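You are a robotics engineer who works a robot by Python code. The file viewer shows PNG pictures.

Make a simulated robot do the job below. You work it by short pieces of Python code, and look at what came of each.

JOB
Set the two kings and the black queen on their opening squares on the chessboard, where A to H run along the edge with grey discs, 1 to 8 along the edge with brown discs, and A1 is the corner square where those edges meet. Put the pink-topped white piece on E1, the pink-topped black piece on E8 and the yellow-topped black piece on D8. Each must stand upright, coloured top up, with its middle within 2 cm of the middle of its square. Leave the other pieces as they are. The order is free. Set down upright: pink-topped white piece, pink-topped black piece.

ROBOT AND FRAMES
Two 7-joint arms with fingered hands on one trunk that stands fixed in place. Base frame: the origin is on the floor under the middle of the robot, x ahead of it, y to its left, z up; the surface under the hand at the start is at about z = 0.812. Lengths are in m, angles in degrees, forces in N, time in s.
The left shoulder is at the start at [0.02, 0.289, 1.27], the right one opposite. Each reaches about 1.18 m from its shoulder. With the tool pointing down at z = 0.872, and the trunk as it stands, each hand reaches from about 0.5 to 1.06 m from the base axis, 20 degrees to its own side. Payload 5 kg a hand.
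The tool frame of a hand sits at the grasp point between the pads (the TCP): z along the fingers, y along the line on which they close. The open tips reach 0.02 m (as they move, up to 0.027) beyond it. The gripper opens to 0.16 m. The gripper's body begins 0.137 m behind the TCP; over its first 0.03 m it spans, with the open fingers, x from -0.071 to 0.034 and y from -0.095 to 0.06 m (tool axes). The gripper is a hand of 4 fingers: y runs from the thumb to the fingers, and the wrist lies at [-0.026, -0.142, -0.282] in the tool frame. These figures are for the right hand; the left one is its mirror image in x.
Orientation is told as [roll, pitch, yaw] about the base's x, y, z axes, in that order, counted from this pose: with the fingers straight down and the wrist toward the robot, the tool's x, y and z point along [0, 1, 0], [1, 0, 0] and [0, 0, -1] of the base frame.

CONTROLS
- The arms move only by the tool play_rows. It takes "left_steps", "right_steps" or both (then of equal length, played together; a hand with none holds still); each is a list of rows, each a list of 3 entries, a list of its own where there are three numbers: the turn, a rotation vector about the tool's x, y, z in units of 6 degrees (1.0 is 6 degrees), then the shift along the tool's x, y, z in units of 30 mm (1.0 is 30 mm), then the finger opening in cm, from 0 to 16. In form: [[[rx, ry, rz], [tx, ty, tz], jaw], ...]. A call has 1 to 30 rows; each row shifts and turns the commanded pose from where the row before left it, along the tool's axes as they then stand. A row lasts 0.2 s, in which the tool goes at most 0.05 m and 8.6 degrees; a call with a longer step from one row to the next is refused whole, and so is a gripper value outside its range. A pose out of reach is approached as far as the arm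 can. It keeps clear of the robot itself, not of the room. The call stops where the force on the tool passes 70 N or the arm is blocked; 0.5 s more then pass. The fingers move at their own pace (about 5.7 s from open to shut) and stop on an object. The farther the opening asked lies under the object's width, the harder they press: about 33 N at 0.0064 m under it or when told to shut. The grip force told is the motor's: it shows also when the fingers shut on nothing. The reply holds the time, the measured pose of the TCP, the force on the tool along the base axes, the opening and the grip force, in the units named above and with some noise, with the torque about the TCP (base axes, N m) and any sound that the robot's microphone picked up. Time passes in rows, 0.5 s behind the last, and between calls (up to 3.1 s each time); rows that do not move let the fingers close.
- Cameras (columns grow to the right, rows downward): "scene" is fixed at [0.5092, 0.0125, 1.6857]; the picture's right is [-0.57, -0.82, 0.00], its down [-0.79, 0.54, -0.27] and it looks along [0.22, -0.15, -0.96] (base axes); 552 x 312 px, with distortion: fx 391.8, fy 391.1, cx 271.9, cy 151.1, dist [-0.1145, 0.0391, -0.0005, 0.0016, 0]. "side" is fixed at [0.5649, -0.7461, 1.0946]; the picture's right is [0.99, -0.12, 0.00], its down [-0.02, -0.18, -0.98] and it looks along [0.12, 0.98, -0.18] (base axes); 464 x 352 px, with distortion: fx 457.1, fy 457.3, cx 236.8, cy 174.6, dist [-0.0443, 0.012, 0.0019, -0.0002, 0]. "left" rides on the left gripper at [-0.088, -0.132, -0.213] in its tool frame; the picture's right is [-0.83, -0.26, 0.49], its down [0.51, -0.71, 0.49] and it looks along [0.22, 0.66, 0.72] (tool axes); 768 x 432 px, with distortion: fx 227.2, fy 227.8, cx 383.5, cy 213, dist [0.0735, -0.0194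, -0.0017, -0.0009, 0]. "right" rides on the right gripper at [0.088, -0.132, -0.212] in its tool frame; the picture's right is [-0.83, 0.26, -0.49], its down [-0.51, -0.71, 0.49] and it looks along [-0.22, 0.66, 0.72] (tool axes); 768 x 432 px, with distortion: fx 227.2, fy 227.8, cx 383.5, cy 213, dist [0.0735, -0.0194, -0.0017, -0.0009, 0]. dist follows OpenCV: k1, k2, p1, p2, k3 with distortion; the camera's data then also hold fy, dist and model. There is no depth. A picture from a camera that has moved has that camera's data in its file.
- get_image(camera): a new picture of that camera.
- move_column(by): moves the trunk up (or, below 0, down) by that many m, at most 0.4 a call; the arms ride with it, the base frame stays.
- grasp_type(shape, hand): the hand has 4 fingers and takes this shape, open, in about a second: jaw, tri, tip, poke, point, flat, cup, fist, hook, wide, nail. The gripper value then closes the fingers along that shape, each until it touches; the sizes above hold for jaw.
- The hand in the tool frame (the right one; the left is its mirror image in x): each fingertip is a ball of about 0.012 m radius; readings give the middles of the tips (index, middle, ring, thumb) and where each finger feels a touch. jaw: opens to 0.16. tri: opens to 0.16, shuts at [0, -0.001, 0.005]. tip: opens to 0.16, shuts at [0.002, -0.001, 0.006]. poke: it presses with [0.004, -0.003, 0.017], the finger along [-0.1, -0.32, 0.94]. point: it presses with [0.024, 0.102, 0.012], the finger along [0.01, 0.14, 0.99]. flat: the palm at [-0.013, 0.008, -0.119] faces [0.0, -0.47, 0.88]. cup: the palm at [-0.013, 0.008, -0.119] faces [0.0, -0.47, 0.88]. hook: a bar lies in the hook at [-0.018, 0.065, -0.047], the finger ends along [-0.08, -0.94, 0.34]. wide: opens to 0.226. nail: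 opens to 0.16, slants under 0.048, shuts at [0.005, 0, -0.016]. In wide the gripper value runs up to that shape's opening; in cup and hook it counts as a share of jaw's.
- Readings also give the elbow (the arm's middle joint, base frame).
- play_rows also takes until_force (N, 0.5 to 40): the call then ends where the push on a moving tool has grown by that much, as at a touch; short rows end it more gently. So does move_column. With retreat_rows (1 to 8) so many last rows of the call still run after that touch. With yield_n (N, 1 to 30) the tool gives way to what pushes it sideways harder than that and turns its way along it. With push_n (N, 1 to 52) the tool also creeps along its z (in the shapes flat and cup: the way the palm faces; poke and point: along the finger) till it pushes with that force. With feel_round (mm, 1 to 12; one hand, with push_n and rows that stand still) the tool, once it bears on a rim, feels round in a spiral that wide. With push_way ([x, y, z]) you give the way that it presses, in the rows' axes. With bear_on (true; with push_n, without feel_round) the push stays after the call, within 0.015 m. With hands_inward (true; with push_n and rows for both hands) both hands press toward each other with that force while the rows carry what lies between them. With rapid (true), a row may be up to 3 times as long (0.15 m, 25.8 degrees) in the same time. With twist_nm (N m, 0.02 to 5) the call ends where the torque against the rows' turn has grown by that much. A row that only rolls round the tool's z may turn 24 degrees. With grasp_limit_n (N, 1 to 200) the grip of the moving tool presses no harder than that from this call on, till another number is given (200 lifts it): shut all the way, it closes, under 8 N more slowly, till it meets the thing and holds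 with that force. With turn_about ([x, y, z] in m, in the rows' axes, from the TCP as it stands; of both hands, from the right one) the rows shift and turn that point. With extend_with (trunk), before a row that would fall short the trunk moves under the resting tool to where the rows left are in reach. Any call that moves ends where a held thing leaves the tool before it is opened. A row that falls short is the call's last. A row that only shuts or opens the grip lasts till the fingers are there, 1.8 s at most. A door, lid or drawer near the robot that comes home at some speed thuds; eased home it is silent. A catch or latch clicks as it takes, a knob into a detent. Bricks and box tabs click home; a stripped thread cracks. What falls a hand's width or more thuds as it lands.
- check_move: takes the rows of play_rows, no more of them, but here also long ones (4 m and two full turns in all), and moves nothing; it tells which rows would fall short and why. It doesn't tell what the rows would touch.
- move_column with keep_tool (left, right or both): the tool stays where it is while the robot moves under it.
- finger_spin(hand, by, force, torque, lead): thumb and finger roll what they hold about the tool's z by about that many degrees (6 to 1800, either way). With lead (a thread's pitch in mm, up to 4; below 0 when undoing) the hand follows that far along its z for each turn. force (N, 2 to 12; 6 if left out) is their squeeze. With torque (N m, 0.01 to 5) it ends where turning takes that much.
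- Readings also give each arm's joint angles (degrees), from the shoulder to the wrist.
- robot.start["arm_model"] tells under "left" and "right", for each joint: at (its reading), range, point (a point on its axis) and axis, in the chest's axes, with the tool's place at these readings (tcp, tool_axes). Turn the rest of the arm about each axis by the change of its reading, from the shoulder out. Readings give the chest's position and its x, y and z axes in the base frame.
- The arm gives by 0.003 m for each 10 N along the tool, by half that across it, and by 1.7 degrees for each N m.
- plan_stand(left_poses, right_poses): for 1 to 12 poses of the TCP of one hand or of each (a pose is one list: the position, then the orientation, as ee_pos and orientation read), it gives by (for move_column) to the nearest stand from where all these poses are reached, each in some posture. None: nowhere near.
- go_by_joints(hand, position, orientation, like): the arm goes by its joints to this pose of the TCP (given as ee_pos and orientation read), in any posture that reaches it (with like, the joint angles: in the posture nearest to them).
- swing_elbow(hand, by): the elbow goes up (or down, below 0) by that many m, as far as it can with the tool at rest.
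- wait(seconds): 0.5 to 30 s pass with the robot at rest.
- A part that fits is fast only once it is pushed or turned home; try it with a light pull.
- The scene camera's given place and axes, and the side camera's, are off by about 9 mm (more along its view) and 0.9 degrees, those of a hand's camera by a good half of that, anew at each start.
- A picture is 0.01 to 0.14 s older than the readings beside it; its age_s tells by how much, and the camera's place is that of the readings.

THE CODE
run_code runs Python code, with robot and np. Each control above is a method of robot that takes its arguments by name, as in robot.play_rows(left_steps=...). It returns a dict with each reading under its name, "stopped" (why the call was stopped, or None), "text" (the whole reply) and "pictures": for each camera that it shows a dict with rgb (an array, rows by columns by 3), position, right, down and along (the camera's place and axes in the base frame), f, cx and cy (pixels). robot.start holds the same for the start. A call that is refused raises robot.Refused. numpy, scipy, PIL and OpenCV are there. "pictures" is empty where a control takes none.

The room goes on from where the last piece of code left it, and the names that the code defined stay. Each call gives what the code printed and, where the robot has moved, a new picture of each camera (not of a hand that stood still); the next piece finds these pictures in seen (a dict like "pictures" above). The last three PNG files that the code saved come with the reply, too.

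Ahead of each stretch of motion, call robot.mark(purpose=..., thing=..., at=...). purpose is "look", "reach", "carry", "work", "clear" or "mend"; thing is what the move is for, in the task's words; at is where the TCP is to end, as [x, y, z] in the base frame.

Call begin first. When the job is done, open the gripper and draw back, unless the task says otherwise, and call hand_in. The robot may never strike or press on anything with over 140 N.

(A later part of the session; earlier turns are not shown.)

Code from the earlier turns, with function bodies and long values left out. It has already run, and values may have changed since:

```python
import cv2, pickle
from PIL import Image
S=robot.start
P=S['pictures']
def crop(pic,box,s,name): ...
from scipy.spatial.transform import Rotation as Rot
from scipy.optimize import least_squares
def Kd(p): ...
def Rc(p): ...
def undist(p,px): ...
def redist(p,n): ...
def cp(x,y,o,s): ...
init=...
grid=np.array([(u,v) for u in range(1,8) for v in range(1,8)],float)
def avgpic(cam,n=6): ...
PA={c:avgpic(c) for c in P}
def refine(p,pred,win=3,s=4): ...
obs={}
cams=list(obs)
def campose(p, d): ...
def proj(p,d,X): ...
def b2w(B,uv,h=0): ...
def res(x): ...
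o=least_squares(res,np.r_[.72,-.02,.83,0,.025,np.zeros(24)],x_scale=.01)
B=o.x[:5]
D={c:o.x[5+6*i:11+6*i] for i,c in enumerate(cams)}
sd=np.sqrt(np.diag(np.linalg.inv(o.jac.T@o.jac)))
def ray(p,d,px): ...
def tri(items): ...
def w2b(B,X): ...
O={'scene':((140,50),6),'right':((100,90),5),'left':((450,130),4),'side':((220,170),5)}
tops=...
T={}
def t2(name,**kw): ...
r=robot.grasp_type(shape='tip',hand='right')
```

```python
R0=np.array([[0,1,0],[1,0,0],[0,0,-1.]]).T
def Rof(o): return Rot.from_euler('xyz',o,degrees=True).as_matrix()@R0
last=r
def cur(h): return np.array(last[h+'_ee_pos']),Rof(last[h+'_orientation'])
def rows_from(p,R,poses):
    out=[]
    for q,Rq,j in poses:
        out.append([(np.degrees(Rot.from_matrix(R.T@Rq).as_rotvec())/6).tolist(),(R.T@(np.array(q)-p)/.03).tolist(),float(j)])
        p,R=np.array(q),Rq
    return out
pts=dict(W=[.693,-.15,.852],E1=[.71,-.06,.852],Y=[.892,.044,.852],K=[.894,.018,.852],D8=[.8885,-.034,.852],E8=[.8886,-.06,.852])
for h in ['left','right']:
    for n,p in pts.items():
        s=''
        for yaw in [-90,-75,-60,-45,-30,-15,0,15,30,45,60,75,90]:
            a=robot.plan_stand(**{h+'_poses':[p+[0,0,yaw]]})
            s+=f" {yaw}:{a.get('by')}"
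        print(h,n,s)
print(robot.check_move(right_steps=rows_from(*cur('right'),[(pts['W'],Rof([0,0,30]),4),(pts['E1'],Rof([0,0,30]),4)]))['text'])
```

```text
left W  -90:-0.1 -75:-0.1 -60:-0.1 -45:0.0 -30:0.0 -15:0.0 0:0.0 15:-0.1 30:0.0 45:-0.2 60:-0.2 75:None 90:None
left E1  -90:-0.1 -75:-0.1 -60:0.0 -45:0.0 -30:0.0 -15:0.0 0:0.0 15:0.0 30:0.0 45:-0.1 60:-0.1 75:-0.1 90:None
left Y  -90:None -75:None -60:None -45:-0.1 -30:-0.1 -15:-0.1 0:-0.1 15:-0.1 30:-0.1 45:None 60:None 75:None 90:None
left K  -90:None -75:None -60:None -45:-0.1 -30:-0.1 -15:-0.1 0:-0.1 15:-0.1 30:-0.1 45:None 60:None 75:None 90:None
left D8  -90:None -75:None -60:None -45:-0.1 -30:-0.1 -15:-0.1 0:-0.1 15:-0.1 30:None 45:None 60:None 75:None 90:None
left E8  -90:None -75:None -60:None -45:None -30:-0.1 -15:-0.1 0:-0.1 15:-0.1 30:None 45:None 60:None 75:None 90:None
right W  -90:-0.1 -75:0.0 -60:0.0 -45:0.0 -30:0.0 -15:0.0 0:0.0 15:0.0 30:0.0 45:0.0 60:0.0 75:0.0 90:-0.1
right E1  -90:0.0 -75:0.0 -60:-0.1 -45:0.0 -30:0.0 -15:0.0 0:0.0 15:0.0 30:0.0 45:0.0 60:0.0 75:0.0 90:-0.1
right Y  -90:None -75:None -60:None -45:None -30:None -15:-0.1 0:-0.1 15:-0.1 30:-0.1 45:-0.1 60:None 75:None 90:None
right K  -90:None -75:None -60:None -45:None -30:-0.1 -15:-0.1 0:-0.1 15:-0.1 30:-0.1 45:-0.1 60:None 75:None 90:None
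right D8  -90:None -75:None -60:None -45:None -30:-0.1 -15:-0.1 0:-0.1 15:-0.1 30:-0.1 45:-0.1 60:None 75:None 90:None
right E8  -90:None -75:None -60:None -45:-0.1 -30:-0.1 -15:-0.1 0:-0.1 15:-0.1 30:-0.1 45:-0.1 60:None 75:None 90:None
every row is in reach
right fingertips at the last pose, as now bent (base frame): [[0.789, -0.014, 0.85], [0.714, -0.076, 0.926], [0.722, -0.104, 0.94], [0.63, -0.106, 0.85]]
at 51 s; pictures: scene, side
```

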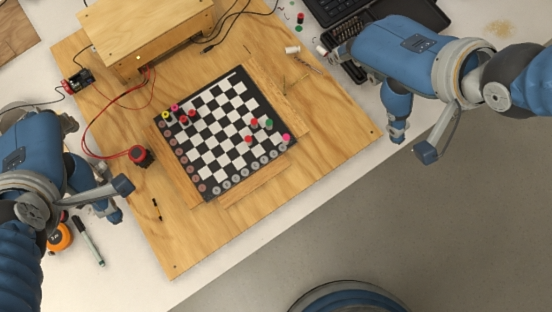

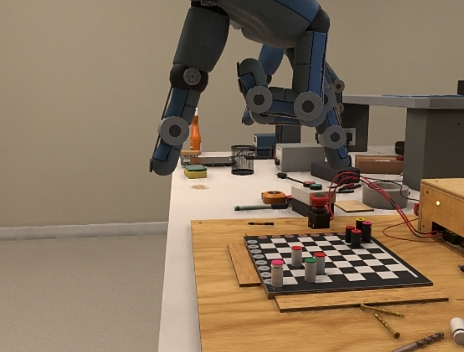

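```python
AM=S['arm_model']
def fk(h,q,chest=None,full=False):
    m=AM[h]; R=np.eye(3); t=np.zeros(3); pts_=[]
    for a,p,ax,qq in zip(m['at'],m['point'],m['axis'],q):
        p=np.array(p); ax=np.array(ax)/np.linalg.norm(ax)
        pts_.append(R@p+t)
        Rj=Rot.from_rotvec(ax*np.radians(qq-a)).as_matrix()
        t=R@(p-Rj@p)+t; R=R@Rj
    C=np.array(last['chest axes']).T; c=np.array(last['chest position']) if chest is None else chest
    out=(C@(R@np.array(m['tcp'])+t)+c, C@R@np.array(m['tool_axes']).T)
    return out+([C@p+c for p in pts_],) if full else out
def ik(h,p,R,dz=0,q0=None):
    q0=np.array(last[h+'_joint angles'] if q0 is None else q0,float); rg=np.array(AM[h]['range'])
    c=np.array(last['chest position'])+[0,0,dz]
    def f(q):
        a,b=fk(h,q,c); return np.r_[(a-p)*1000,np.degrees(Rot.from_matrix(b.T@R).as_rotvec())*3,(q-q0)*.003]
    o=least_squares(f,np.clip(q0,rg[:,0]+3.1,rg[:,1]-3.1),bounds=(rg[:,0]+3,rg[:,1]-3)); return o.x,np.linalg.norm(o.fun[:6])
np.set_printoptions(suppress=True,linewidth=160)
print(fk('left',last['left_joint angles'],full=True))
for h,n,yaw in [('left','Y',-15),('left','D8',15),('left','K',-45),('left','K',-60),('left','E8',-10),('right','Y',0),('right','K',60),('right','K',90),('right','W',30),('right','E1',30)]:
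    for dz in [0,-.1]:
        q,e=ik(h,np.array(pts[n]),Rof([0,0,yaw]),dz); print(h,n,yaw,dz,q.round(0),round(e,1))
print(robot.check_move(left_steps=rows_from(*cur('left'),[(pts['Y'],Rof([0,0,-15]),4),(pts['D8'],Rof([0,0,15]),4),(pts['K'],Rof([0,0,-55]),4),(pts['E8'],Rof([0,0,-10]),4)]))['text'])
```

```text
(array([0.78822619, 0.19836076, 1.04415158]), array([[ 0.00014158,  1.0000152 ,  0.00539968],
       [ 1.00000004, -0.00015718,  0.00085014],
       [ 0.00084533,  0.0053994 , -1.00001509]]), [array([0.01890684, 0.20769937, 1.26996885]), array([0.01890608, 0.28849944, 1.26992541]), array([0.10288222, 0.26823454, 1.37256809]), array([0.32573195, 0.22110682, 1.59013392]), array([0.44406178, 0.2186621 , 1.52197339]), array([0.64428432, 0.22447367, 1.3253702 ]), array([0.67760114, 0.22453669, 1.28157407])])
left Y -15 0 [110. -14.   2.  61.  13. -11. -12.] 0.0
left Y -15 -0.1 [119. -14.   3.  64.  14. -17. -12.] 0.0
left D8 15 0 [ 99. -10.  40.  50.  92.  48. -96.] 0.0
left D8 15 -0.1 [ 107.   -8.   44.   54.   96.   53. -100.] 0.0
left K -45 0 [101.  -3.  21.  46.  10. -28. -50.] 0.0
left K -45 -0.1 [110.  -3.  19.  50.  11. -32. -47.] 0.0
left K -60 0 [ 94.  -4.  20.  30.  16. -45. -67.] 0.0
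left K -60 -0.1 [104.  -3.  20.  37.  15. -47. -64.] 0.0
left E8 -10 0 [106. -20.   9.  52. -30. -19.  36.] 0.0
left E8 -10 -0.1 [116. -20.  10.  56. -19. -23.  27.] 0.0
right Y 0 0 [  98.   -5.   46.   52.   88.   41. -110.] 0.0
right Y 0 -0.1 [116. -20.  11.  56. -34. -28.  48.] 0.0
right K 60 0 [ 92.  -7.  24.  25.   9. -46. -62.] 0.0
right K 60 -0.1 [102.  -5.  26.  33.   7. -47. -58.] 0.0
right K 90 0 [ 85.  -8.  32.   9.   5. -63. -89.] 30.9
right K 90 -0.1 [ 91.  -8.  35.   9.   2. -69. -85.] 26.0
right W 30 0 [124.   9.  14. 104. -17.  11. -16.] 0.0
right W 30 -0.1 [135.  10.  15. 107. -13.   3. -18.] 0.0
right E1 30 0 [123.  -2.  16.  99. -11.  10. -12.] 0.0
right E1 30 -0.1 [133.  -0.  18. 102.  -8.   2. -14.] 0.0
every row is in reach
left fingertips at the last pose, as now bent (base frame): [[0.975, -0.086, 0.851], [0.981, -0.057, 0.85], [0.987, -0.028, 0.856], [0.795, -0.043, 0.852]]
at 53 s; pictures: scene, side
```

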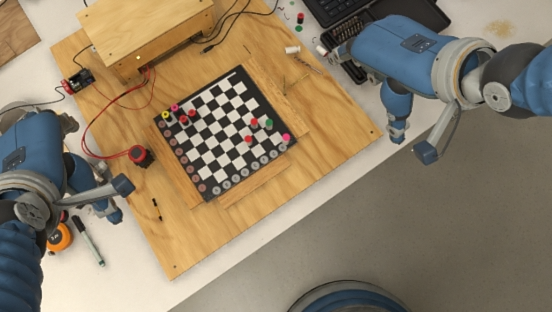

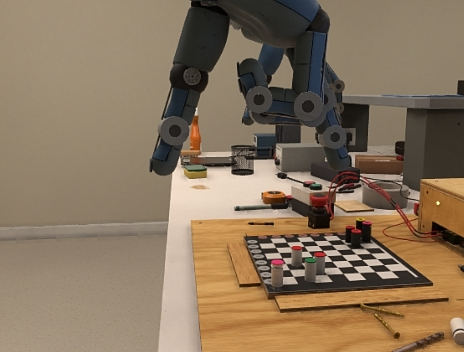

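```python
from scipy.spatial.transform import Slerp
from scipy.special import comb
def ease(t): return .5-.5*np.cos(np.pi*t)
def bez(C,s):
    C=np.array(C,float); n=len(C)-1
    return sum(comb(n,i)*((1-s)**(n-i)*s**i)[:,None]*C[i] for i in range(n+1))
def path(p0,R0_,ctrl,R1,n,jaw,rot=(0,1)):
    # Bezier path with eased arc length; the turn is spread over the given share of the way
    s=np.linspace(0,1,400); X=bez([p0]+list(ctrl),s); L=np.r_[0,np.cumsum(np.linalg.norm(np.diff(X,axis=0),axis=1))]+1e-12*s; L/=L[-1]
    e=ease(np.arange(1,n+1)/n); Q=np.array([np.interp(e,L,X[:,k]) for k in range(3)]).T
    sl=Slerp([0,1],Rot.from_matrix([R0_,R1])); a=np.clip((e-rot[0])/(rot[1]-rot[0]),0,1)
    J=np.broadcast_to(jaw,(n,))
    return [(Q[i],sl(a[i]).as_matrix(),J[i]) for i in range(n)]
def show(r,h):
    print('t',r['clock'],'stopped',r['stopped'])
    for l in r['text'].split('\n'):
        if l.startswith(h) or not l.startswith(('left','right','chest axes','trunk','clock')): print('  ',l)
def play(h,poses,**kw):
    global last
    last=robot.play_rows(**{h+'_steps':rows_from(*cur(h),poses)},**kw); show(last,h); return last
last=robot.get_image(camera='side'); print(last.keys())
if 'right_ee_pos' not in last: last=r
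print(cur('right')[0])
Wp=T['W']
robot.mark(purpose='reach',thing='pink-topped white piece',at=[Wp[0],Wp[1],0.848])
ps=path(*cur('right'),[[Wp[0],Wp[1],1.0],[Wp[0],Wp[1],0.89]],Rof([0,0,45]),22,3.4)
play('right',ps);
```

```text
dict_keys(['stopped', 'text', 'taken', 'pictures'])
[ 0.6373 -0.2833  1.0241]
t 60.9 stopped None
   right_ee_pos: [0.6921, -0.149, 0.8905]
   right_orientation: [-0.1, 0.0, 44.9]
   right_ft_force: [-1.0, 0.2, 0.1]
   right_ft_torque: [0.0, 0.0, 0.0]
   right_finger_gap: 0.0329
   right_finger_force: 0.1
   right_shape: tip
   right_fingertips: [[0.0014, 0.0278, 0.0064], [-0.0146, -0.0051, -0.0728], [-0.0448, -0.0109, -0.0873], [0.0003, -0.0309, 0.0051]]
   right_joint angles: [125.4, 20.7, 22.3, 103.4, -26.0, -1.2, -28.9]
   right_elbow: [0.3815, -0.4348, 1.4878]
   right joints allow a turn about the tool's z of: [60.0, -170.0]
   chest position: [0.0106, -0.0013, 1.2685]
at 61 s; pictures: scene, right, side
```

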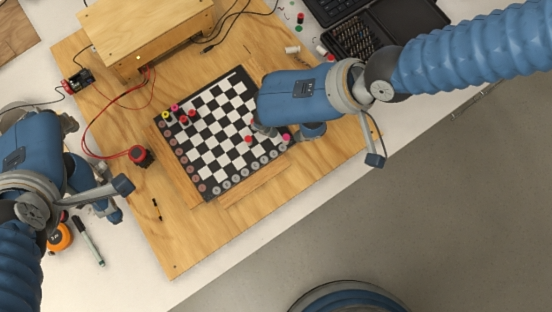

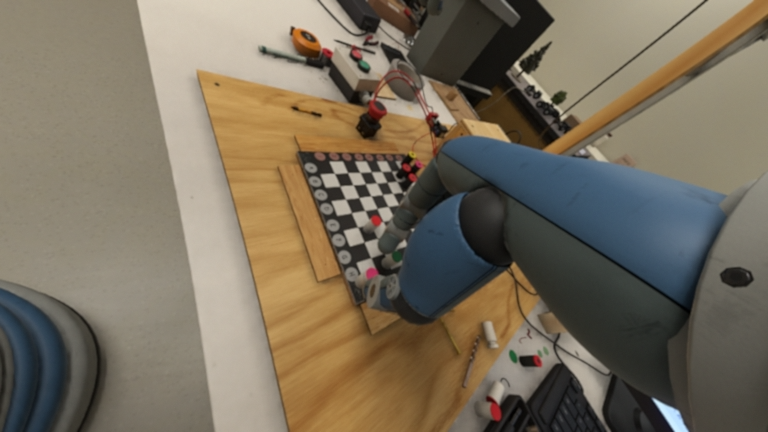

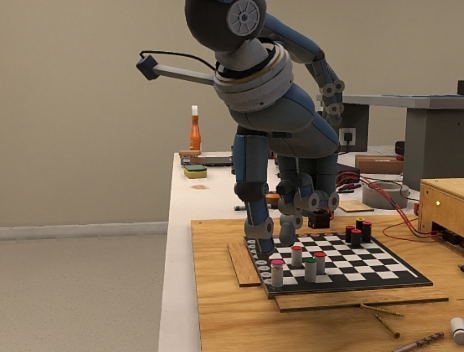

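```python
from PIL import ImageDraw
views=[(c,PA[c],obs[c][0],obs[c][1]) for c in cams]
def corners(c,p,win=3.5):
    pred=proj(p,D[c],b2w(B,grid))
    h,w=np.asarray(p['rgb']).shape[:2]
    ok=(pred[:,0]>6)&(pred[:,0]<w-6)&(pred[:,1]>6)&(pred[:,1]<h-6)
    g=grid[ok]; pred=pred[ok]; p0=pred.copy()
    for it in range(3):
        pred=np.clip(pred,5,[w-6,h-6])
        q=refine(p,pred,win)
        mv=np.linalg.norm(q-pred,axis=1)>1e-4
        H,m=cv2.findHomography(g[mv],undist(p,q[mv]),cv2.RANSAC,0.3/p['f'])
        pred=redist(p,cv2.perspectiveTransform(g.reshape(-1,1,2),H).reshape(-1,2))
    m=m.ravel()>0
    print(c,'corners',m.sum(),'shift',(q-p0)[mv][m].mean(0))
    return g[mv][m],q[mv][m].astype(float)
def addview(c,p):
    g,q=corners(c,p); views.append((c,p,g,q))
Tb={k:w2b(B,v) for k,v in T.items()}
def bundle():
    global B,D,DV
    hv=[i for i,v in enumerate(views) if v[0] in('left','right')]
    def res(x):
        Bx=x[:5]; r=[]
        for i,c in enumerate(cams):
            d=x[5+6*i:11+6*i]; k=1 if c in('scene','side') else .55
            r.append(d[:3]/np.radians(.55*k)); r.append(d[3:]/(np.array([.005,.005,.008])*k))
        for j,(c,p,g,q) in enumerate(views):
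            i=cams.index(c); d=x[5+6*i:11+6*i]
            if j in hv:
                e=x[29+6*hv.index(j):35+6*hv.index(j)]; d=d+e
                r.append(e[:3]/np.radians(.08)); r.append(e[3:]/.0005)
            r.append(((proj(p,d,b2w(Bx,g))-q)/0.15).ravel())
        return np.concatenate(r)
    o=least_squares(res,np.r_[B,np.concatenate([D[c] for c in cams]),np.zeros(6*len(hv))],x_scale=.01)
    B=o.x[:5]; D={c:o.x[5+6*i:11+6*i] for i,c in enumerate(cams)}
    print('B',B.round(5),np.sqrt(np.diag(np.linalg.inv(o.jac.T@o.jac)))[:5].round(5),o.cost)
    for k,v in Tb.items(): T[k]=b2w(B,v[:2],v[2])[0]
Q={c:avgpic(c,3) for c in ['right','side','scene']}
addview('right',Q['right']); bundle(); print(T['W'])
def tips(h):
    p,R=cur(h); return np.array([p+R@np.array(t) for t in last[h+'_fingertips']])
def overlay(c,p,centre,half,s,name,balls=(),dots=()):
    u=proj(p,D[c],centre)[0].round().astype(int); box=(u[0]-half,u[1]-half,u[0]+half,u[1]+half)
    im=Image.fromarray(np.asarray(p['rgb']).astype(np.uint8)).crop(box).resize((2*half*s,2*half*s),Image.BICUBIC); dr=ImageDraw.Draw(im)
    R,t=campose(p,D[c]); f=lambda X:[tuple(z) for z in (proj(p,D[c],X)-box[:2]+.5)*s-.5]
    for X in balls:
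        v=(X-t)/np.linalg.norm(X-t); a=np.cross(v,[1,0,.1]); a/=np.linalg.norm(a); b=np.cross(v,a); th=np.linspace(0,2*np.pi,40)[:,None]
        dr.line(f(X+.012*(np.cos(th)*a+np.sin(th)*b)),fill=(0,255,0))
    for X in dots:
        x,y=f(X)[0]; dr.ellipse((x-3,y-3,x+3,y+3),fill=(0,255,255))
    im.save(name)
tp=tips('right')[[0,3]]
overlay('side',Q['side'],cur('right')[0],55,8,'a.png',tp,T.values())
overlay('right',Q['right'],cur('right')[0],60,8,'b.png',tp,T.values())
QL=avgpic('left',3)
overlay('left',QL,cur('right')[0]+[0,.04,-.03],90,5,'c.png',tp,T.values())
```

```text
right corners 25 shift [0.41274697 0.17017463]
B [ 0.79828 -0.04861  0.82423  0.00382  0.02529] [0.00188 0.00136 0.00307 0.00299 0.00013] 94.27059235166263
[ 0.69222638 -0.15117108  0.85960297]
at 61 s; pictures: a.png, b.png, c.png
```

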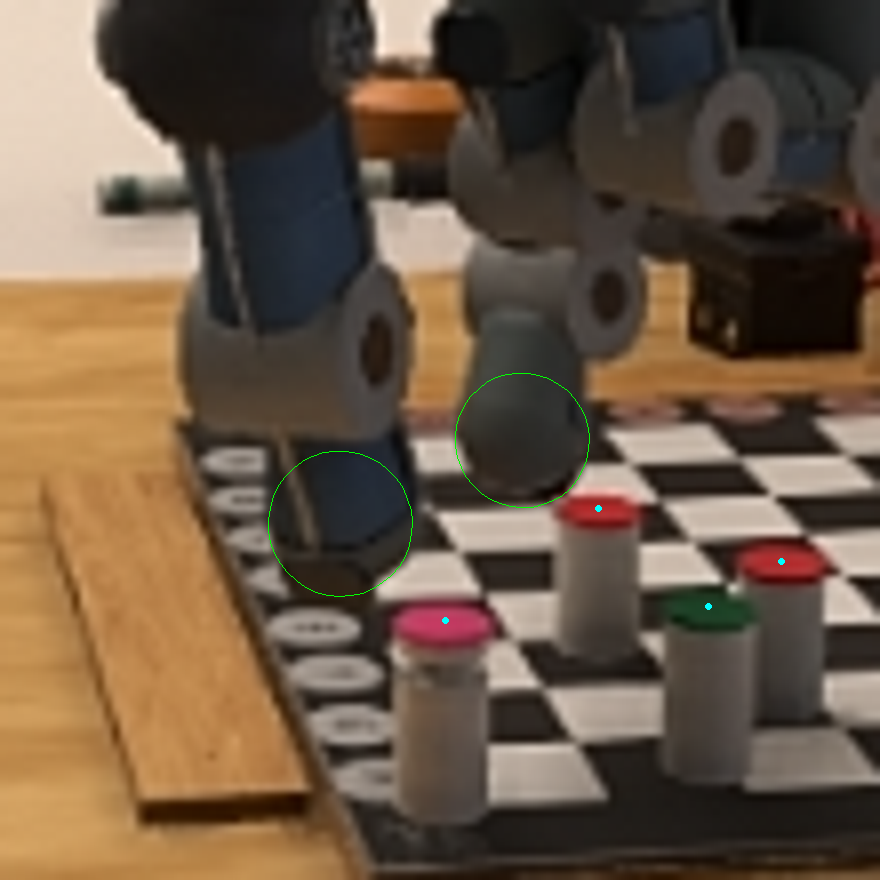

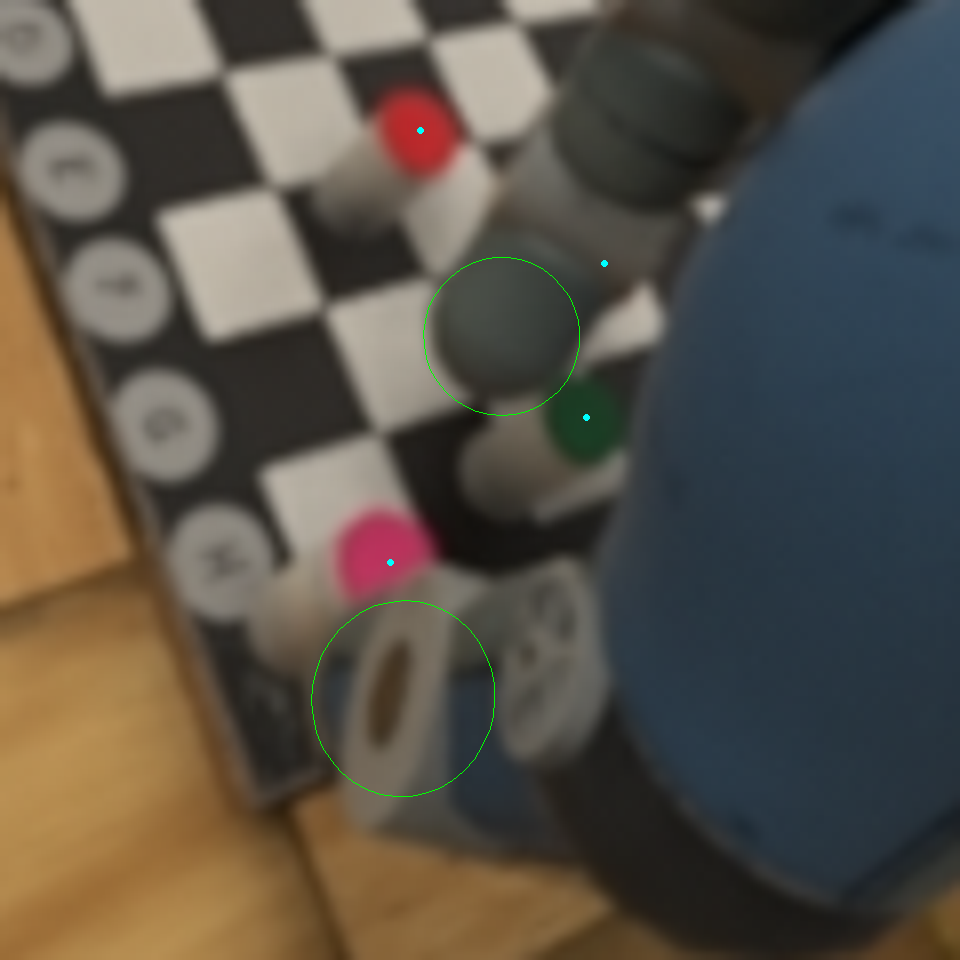

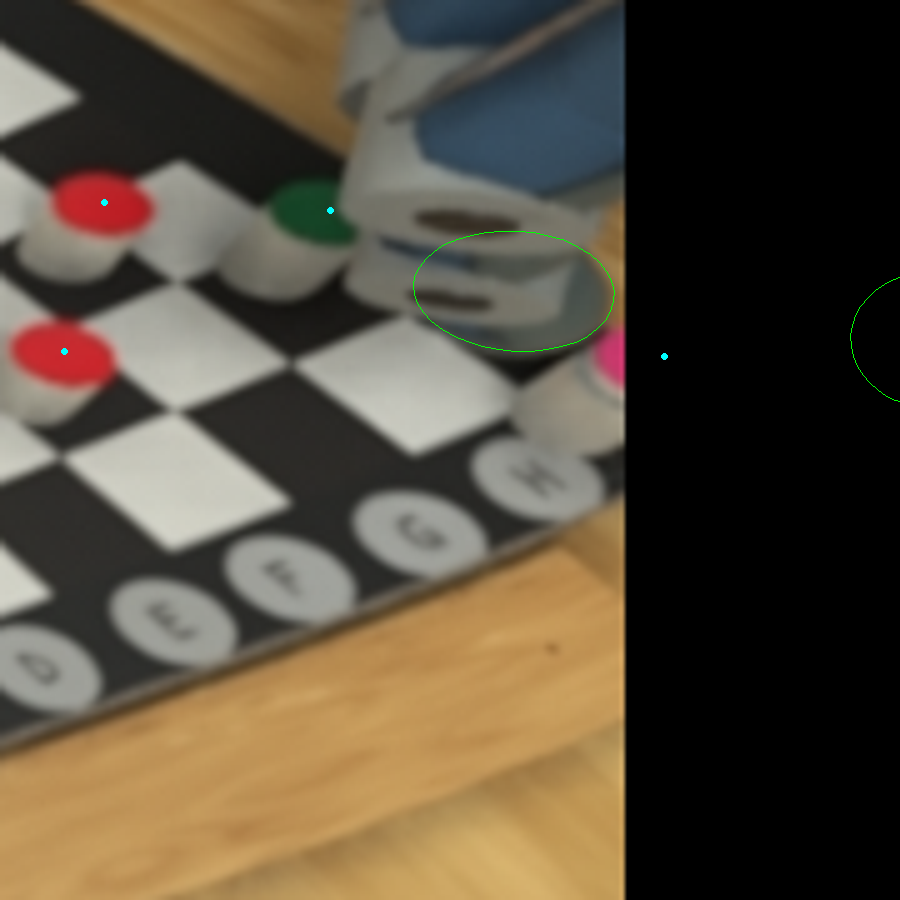

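```python
def opx(c,p,centre,half,s,xy):
    u=proj(p,D[c],centre)[0].round().astype(int); return np.array(cp(xy[0],xy[1],u-half,s))
c0=cur('right')[0]
extra=[('right',Q['right'],tp[0],opx('right',Q['right'],c0,60,8,(507,325)),.8),('side',Q['side'],tp[0],opx('side',Q['side'],c0,55,8,(521,434)),.8)]
wpx=opx('right',Q['right'],c0,60,8,(386,557))
def bundle():
    global B,D,DV
    hv=[i for i,v in enumerate(views) if v[0] in('left','right')]
    def res(x):
        Bx=x[:5]; r=[]
        for i,c in enumerate(cams):
            d=x[5+6*i:11+6*i]; k=1 if c in('scene','side') else .55
            r.append(d[:3]/np.radians(.55*k)); r.append(d[3:]/(np.array([.005,.005,.008])*k))
        for j,(c,p,g,q) in enumerate(views):
            i=cams.index(c); d=x[5+6*i:11+6*i]
            if j in hv:
                e=x[29+6*hv.index(j):35+6*hv.index(j)]; d=d+e
                r.append(e[:3]/np.radians(.08)); r.append(e[3:]/.0005)
            r.append(((proj(p,d,b2w(Bx,g))-q)/0.15).ravel())
        for c,p,X,px,sg in extra:
            i=cams.index(c); r.append((proj(p,x[5+6*i:11+6*i],X)[0]-px)/sg)
        return np.concatenate(r)
    o=least_squares(res,np.r_[B,np.concatenate([D[c] for c in cams]),np.zeros(6*len(hv))],x_scale=.01)
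    B=o.x[:5]; D={c:o.x[5+6*i:11+6*i] for i,c in enumerate(cams)}
    DV=[D[v[0]]+(o.x[29+6*hv.index(j):35+6*hv.index(j)] if j in hv else 0) for j,v in enumerate(views)]
    print('B',B.round(5),np.sqrt(np.diag(np.linalg.inv(o.jac.T@o.jac)))[:5].round(5),o.cost)
    for k,v in pobs.items():
        T[k],e=tri([(views[j][1],DV[j],px) for j,px in v]); Tb[k]=w2b(B,T[k]); print(k,T[k].round(4),Tb[k].round(4),np.array(e))
pobs={k:[(cams.index(c),cp(*q,*O[c])) for c,q in v.items()] for k,v in tops.items()}
pobs['W'].append((4,wpx))
bundle()
```

```text
B [ 0.79829 -0.04904  0.82291  0.00306  0.02531] [0.00103 0.00106 0.00119 0.00279 0.00009] 94.89758815538987
Y [0.8902 0.042  0.8562] [0.415  7.6408 0.0332] [0.1  0.18 0.39 0.09]
K [0.8923 0.0162 0.8569] [1.4343 7.7236 0.034 ] [0.11 0.06 0.1  0.09]
rB7 [0.8603 0.0138 0.8508] [1.5246 6.4586 0.0279] [0.11 0.42 0.21 0.21]
rC7 [ 0.8618 -0.01    0.8515] [2.4651 6.5144 0.0286] [0.19 0.32 0.24 0.34]
W [ 0.6921 -0.1511  0.858 ] [ 8.0213 -0.209   0.0351] [0.29 0.18 0.17 0.72]
G [ 0.7427 -0.1404  0.8538] [7.6009 1.7922 0.0309] [0.18 0.26 0.67 0.15]
rG3 [ 0.7641 -0.1143  0.8518] [6.5744 2.6418 0.0289] [0.24 0.16 0.59 0.3 ]
rF2 [ 0.7376 -0.0808  0.8517] [5.2465 1.5974 0.0288] [0.2  0.11 0.59 0.16]
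at 61 s; pictures: none, as the robot has not moved
```

```python
Rg=Rof([0,0,45]); off=np.array([.001,-.0012,0])
g=np.r_[T['W'][:2],0.8495]-Rg@off
robot.mark(purpose='reach',thing='pink-topped white piece',at=g.tolist())
ps=path(*cur('right'),[g+[0,0,.03],g],Rg,7,3.4)
ps+=[(g,Rg,0)]*3
play('right',ps,grasp_limit_n=6);
def look(h,n=2):
    global Q
    Q={c:avgpic(c,n) for c in [h,'side','scene']}; tp=tips(h)[[0,3]]
    overlay('side',Q['side'],cur(h)[0],50,8,'a.png',tp,T.values())
    overlay(h,Q[h],cur(h)[0],60,7,'b.png',tp,T.values())
    overlay('scene',Q['scene'],cur(h)[0],45,8,'c.png',tp,T.values())
look('right')
```

```text
t 64.9 stopped None
   right_ee_pos: [0.6951, -0.1525, 0.8492]
   right_orientation: [-0.1, 0.0, 44.9]
   right_ft_force: [0.0, 0.1, -0.2]
   right_mean force: [0.0, -0.05, 0.0]
   right_ft_torque: [-0.01, -0.04, 0.02]
   right_finger_gap: 0.0139
   right_finger_force: 6.2
   right_shape: tip
   right_fingertips: [[0.0023, 0.0185, 0.0067], [-0.0156, -0.0064, -0.0898], [-0.045, -0.0081, -0.1026], [0.0002, -0.0191, 0.0042]]
   right_touch: [[0.0029, 0.009, 0.0061], -, -, [0.0006, -0.0069, 0.0054]]
   right_joint angles: [120.9, 20.6, 22.4, 101.6, -26.8, 1.2, -29.8]
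   right_elbow: [0.404, -0.4328, 1.4557]
   right joints allow a turn about the tool's z of: [60.0, -160.0]
   chest position: [0.0107, -0.0013, 1.2685]
at 65 s; pictures: scene, right, side, a.png, b.png, c.png
```

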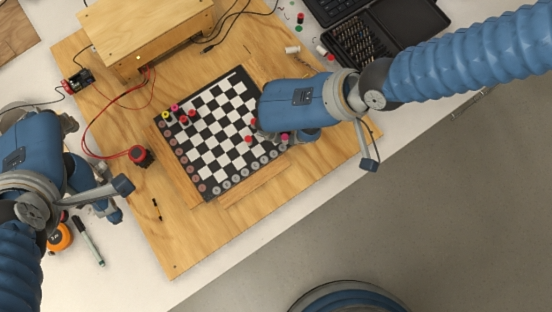

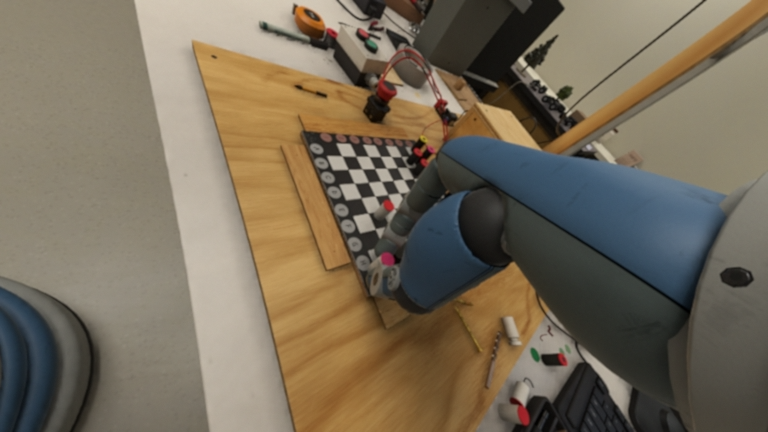

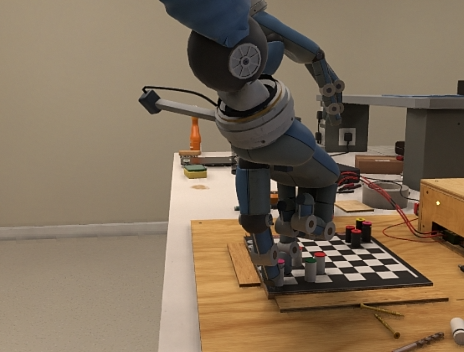

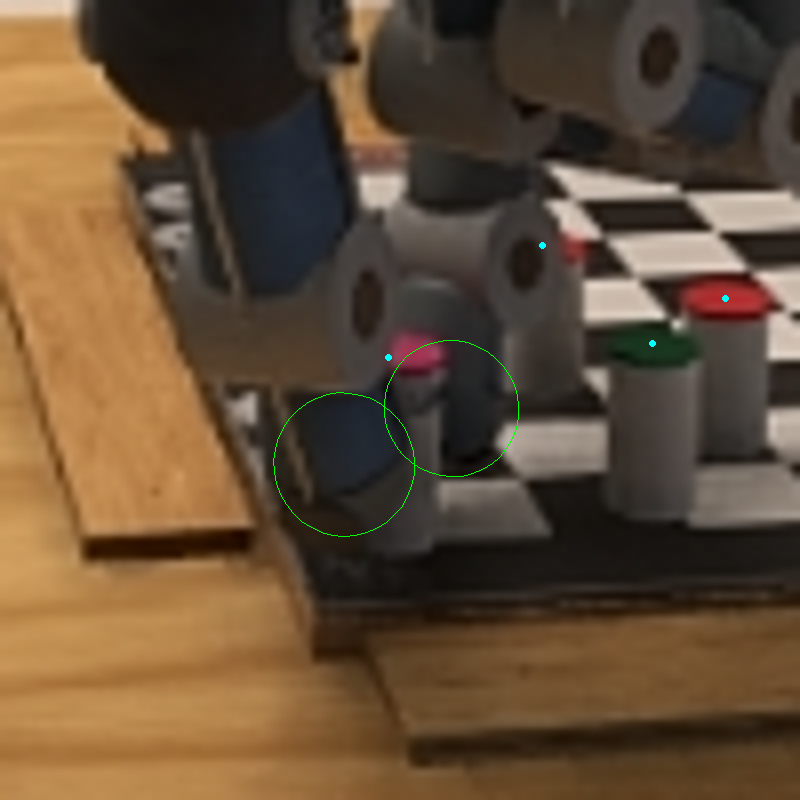

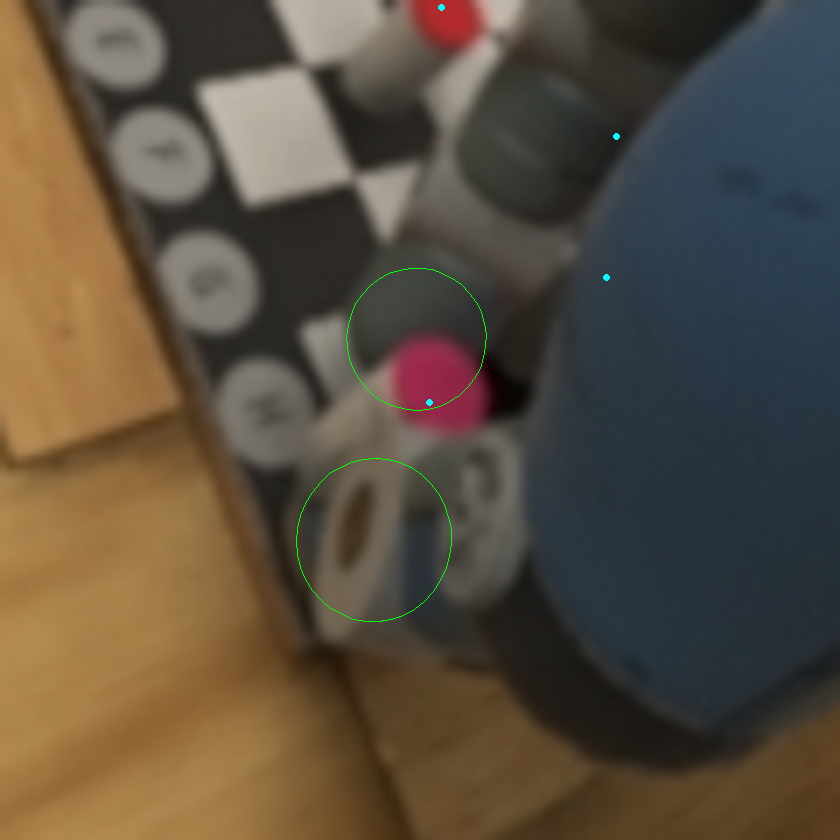

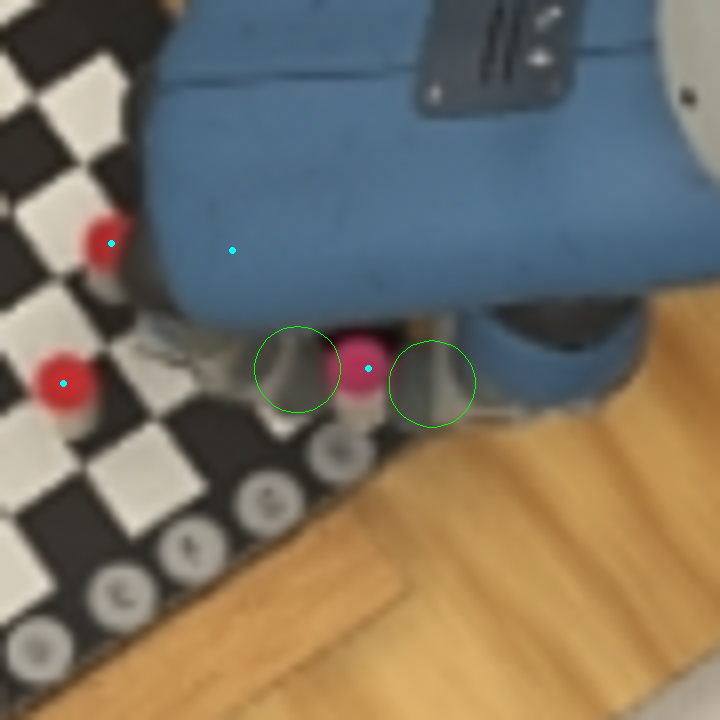

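```python
CMD={'right':(np.array([.6946,-.1525,.8491]),Rof([0,0,45])),'left':(np.array([.7979,.1976,1.0358]),Rof([0.05,0.1,0]))}
def play(h,poses,**kw):
    global last
    last=robot.play_rows(**{h+'_steps':rows_from(*CMD[h],poses)},**kw); show(last,h)
    if last['stopped'] is None:
        CMD[h]=(np.array(poses[-1][0]),poses[-1][1]); print('   err mm',((cur(h)[0]-CMD[h][0])*1000).round(1))
    else: CMD[h]=cur(h)
    return last
def arch(p0,p1,H):
    a=np.r_[p0[:2],H]; b=np.r_[p1[:2],H]
    return [a,a,b,b,p1]
E1=b2w(B,(4.5,.5))[0]
e=np.r_[E1[:2],.8491]-Rg@np.array([.0017,.0003,0]); print(e)
robot.mark(purpose='carry',thing='pink-topped white piece',at=e.tolist())
ps=path(*CMD['right'],arch(CMD['right'][0],e+[0,0,.004],.898),Rg,15,0)
def clear_(ps,names,r=.02,dz=.006):
    out={}
    for n in names:
        m=9
        for p,R,j in ps:
            for sgn in(1,-1):
                c=p+R@np.array([0,sgn*r,dz]); dxy=max(np.linalg.norm(c[:2]-T[n][:2])-.0085,0); dzz=max(c[2]-T[n][2],0)
                m=min(m,np.hypot(dxy,dzz)-.012)
        out[n]=round(m*1000,1)
    return out
cl=clear_(ps,['G','rF2','rG3']); print(cl); assert min(cl.values())>7
play('right',ps)
play('right',[(e+[0,0,.004-.001*i],Rg,0) for i in range(1,6)],until_force=2)
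look('right')
```

```text
[ 0.7107211  -0.06337729  0.8491    ]
{'G': np.float64(13.5), 'rF2': np.float64(13.5), 'rG3': np.float64(39.9)}
t 68.4 stopped None
   right_ee_pos: [0.7106, -0.0618, 0.8553]
   right_orientation: [0.0, 0.1, 44.9]
   right_ft_force: [-0.4, 0.1, -0.9]
   right_ft_torque: [0.0, 0.0, 0.02]
   right_finger_gap: 0.0137
   right_finger_force: 5.8
   right_shape: tip
   right_fingertips: [[0.0023, 0.0185, 0.0067], [-0.0147, -0.0039, -0.0918], [-0.0448, -0.0066, -0.1046], [0.0002, -0.0191, 0.0042]]
   right_touch: [[0.0019, 0.0089, 0.0061], -, -, [0.0017, -0.007, 0.0044]]
   right_joint angles: [120.0, 9.4, 23.9, 97.0, -22.0, 1.9, -24.6]
   right_elbow: [0.4186, -0.3468, 1.465]
   right joints allow a turn about the tool's z of: [40.0, -110.0]
   chest position: [0.0106, -0.0006, 1.2695]
   err mm [-0.1  1.6  2.2]
t 69.7 stopped None
   right_ee_pos: [0.7115, -0.0618, 0.8491]
   right_orientation: [-0.1, 0.1, 44.9]
   right_ft_force: [-0.5, -0.3, 1.6]
   right_ft_torque: [-0.01, -0.02, 0.03]
   right_finger_gap: 0.0137
   right_finger_force: 6.1
   right_shape: tip
   right_fingertips: [[0.0023, 0.0185, 0.0067], [-0.0147, -0.0039, -0.0918], [-0.0448, -0.0066, -0.1046], [0.0002, -0.0191, 0.0042]]
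   right_touch: [[0.0017, 0.0087, 0.0069], -, -, [0.002, -0.0071, 0.0046]]
   right_joint angles: [119.6, 9.4, 23.8, 97.0, -22.1, 2.2, -24.6]
   right_elbow: [0.4233, -0.3467, 1.4617]
   right joints allow a turn about the tool's z of: [40.0, -110.0]
   chest position: [0.0106, -0.0006, 1.2695]
   err mm [0.8 1.6 1. ]
at 70 s; pictures: scene, right, side, a.png, b.png, c.png
```

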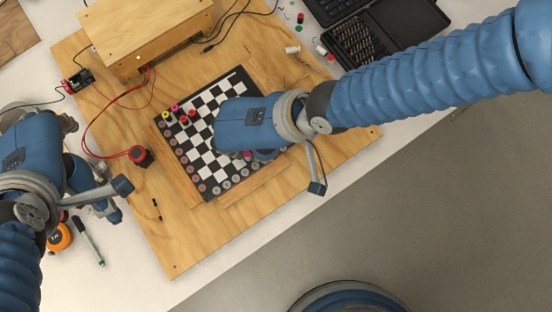

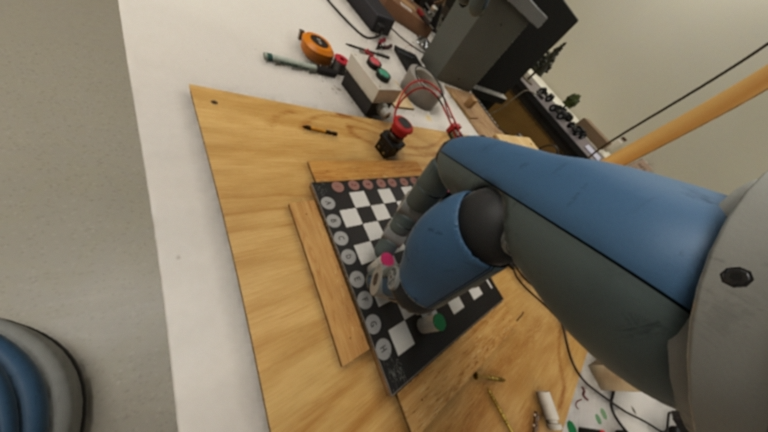

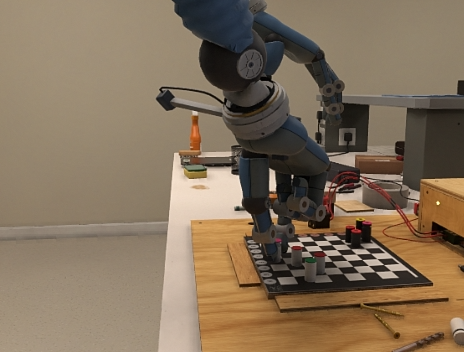

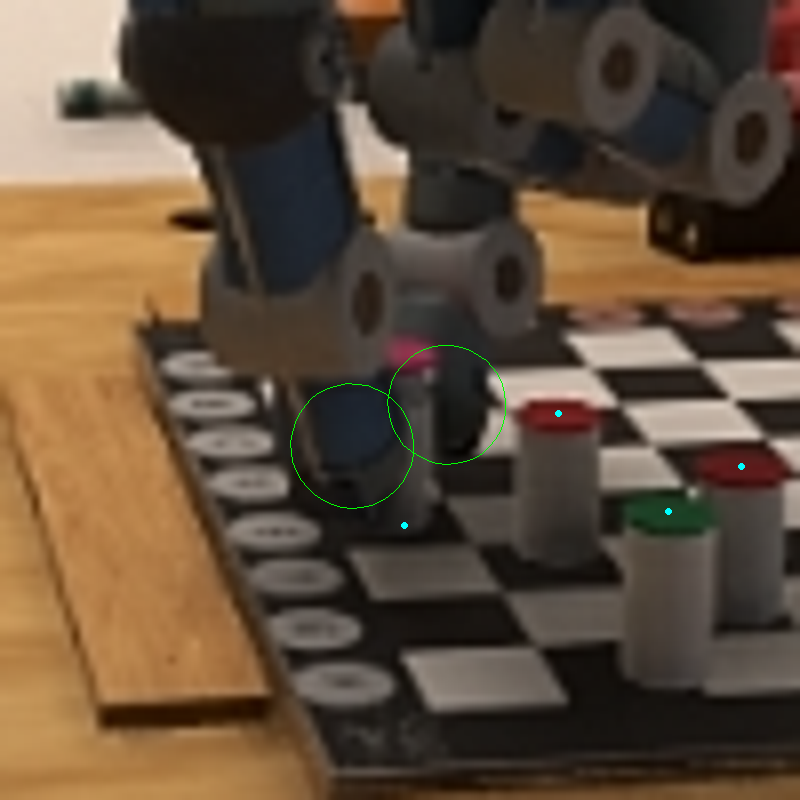

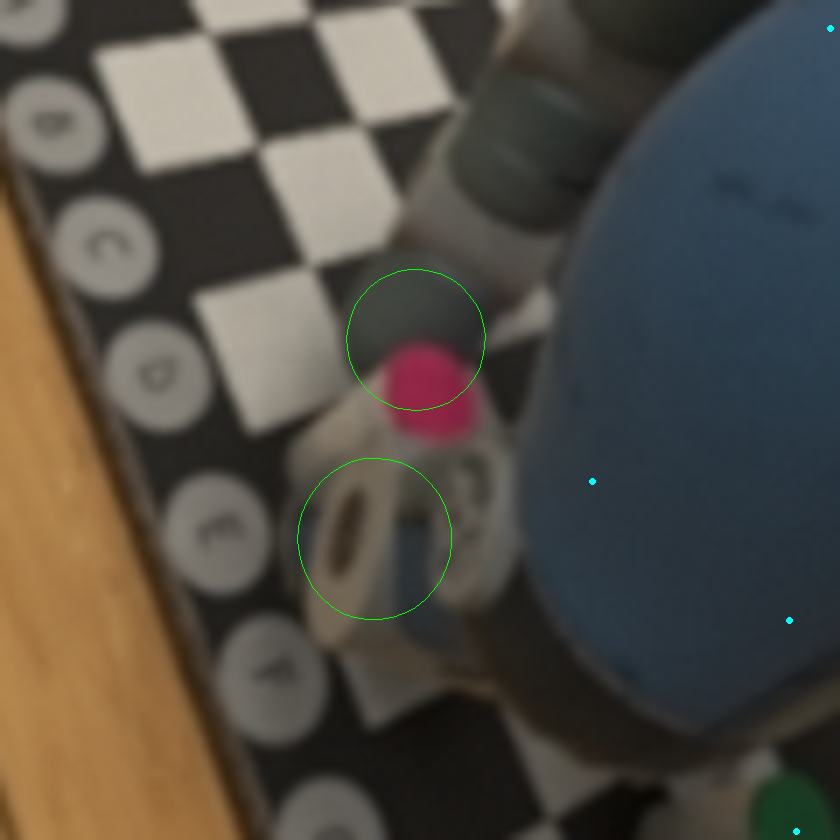

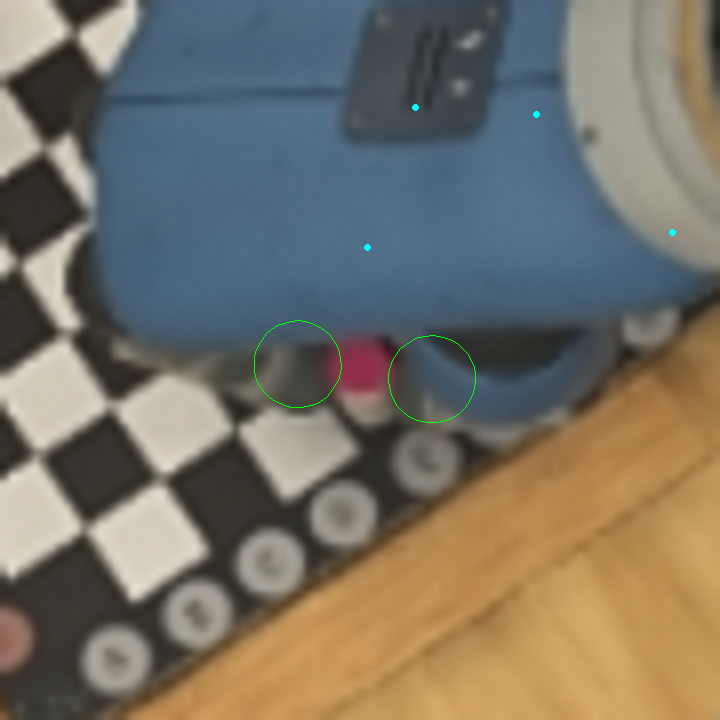

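```python
p0=CMD['right'][0]; park=np.array([.68,-.27,1.0])
robot.mark(purpose='clear',thing='pink-topped white piece',at=park.tolist())
ps=[(p0,Rg,3.4)]*2+path(p0,Rg,[p0+[0,0,.09],p0+[0,0,.1],p0+[0,0,.13],park],Rof([0,0,25]),16,3.4,rot=(.3,1))
play('right',ps)
Q={c:avgpic(c,3) for c in ['right','side','scene','left']}
T['W']=b2w(B,(4.5,.5),.0352)[0]; pobs.pop('W')
overlay('side',Q['side'],b2w(B,(4,4))[0],75,6,'a.png',(),T.values())
overlay('scene',Q['scene'],b2w(B,(4,4))[0],75,6,'b.png',(),T.values())
```

```text
t 74.7 stopped None
   right_ee_pos: [0.6809, -0.2707, 1.0011]
   right_orientation: [0.3, -0.2, 25.2]
   right_ft_force: [0.6, 0.4, 0.4]
   right_ft_torque: [-0.01, 0.0, -0.01]
   right_finger_gap: 0.0342
   right_finger_force: 0.0
   right_shape: tip
   right_fingertips: [[0.0016, 0.029, 0.0072], [-0.016, -0.006, -0.0738], [-0.0453, -0.0105, -0.0865], [0.0007, -0.0306, 0.004]]
   right_joint angles: [144.9, 21.9, 7.9, 112.4, -18.2, -1.5, -19.7]
   right_elbow: [0.2879, -0.4504, 1.5916]
   right joints allow a turn about the tool's z of: [50.0, -180.0]
   chest position: [0.0102, -0.0013, 1.2695]
   err mm [ 0.9 -0.7  1.1]
at 75 s; pictures: scene, right, side, a.png, b.png
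```

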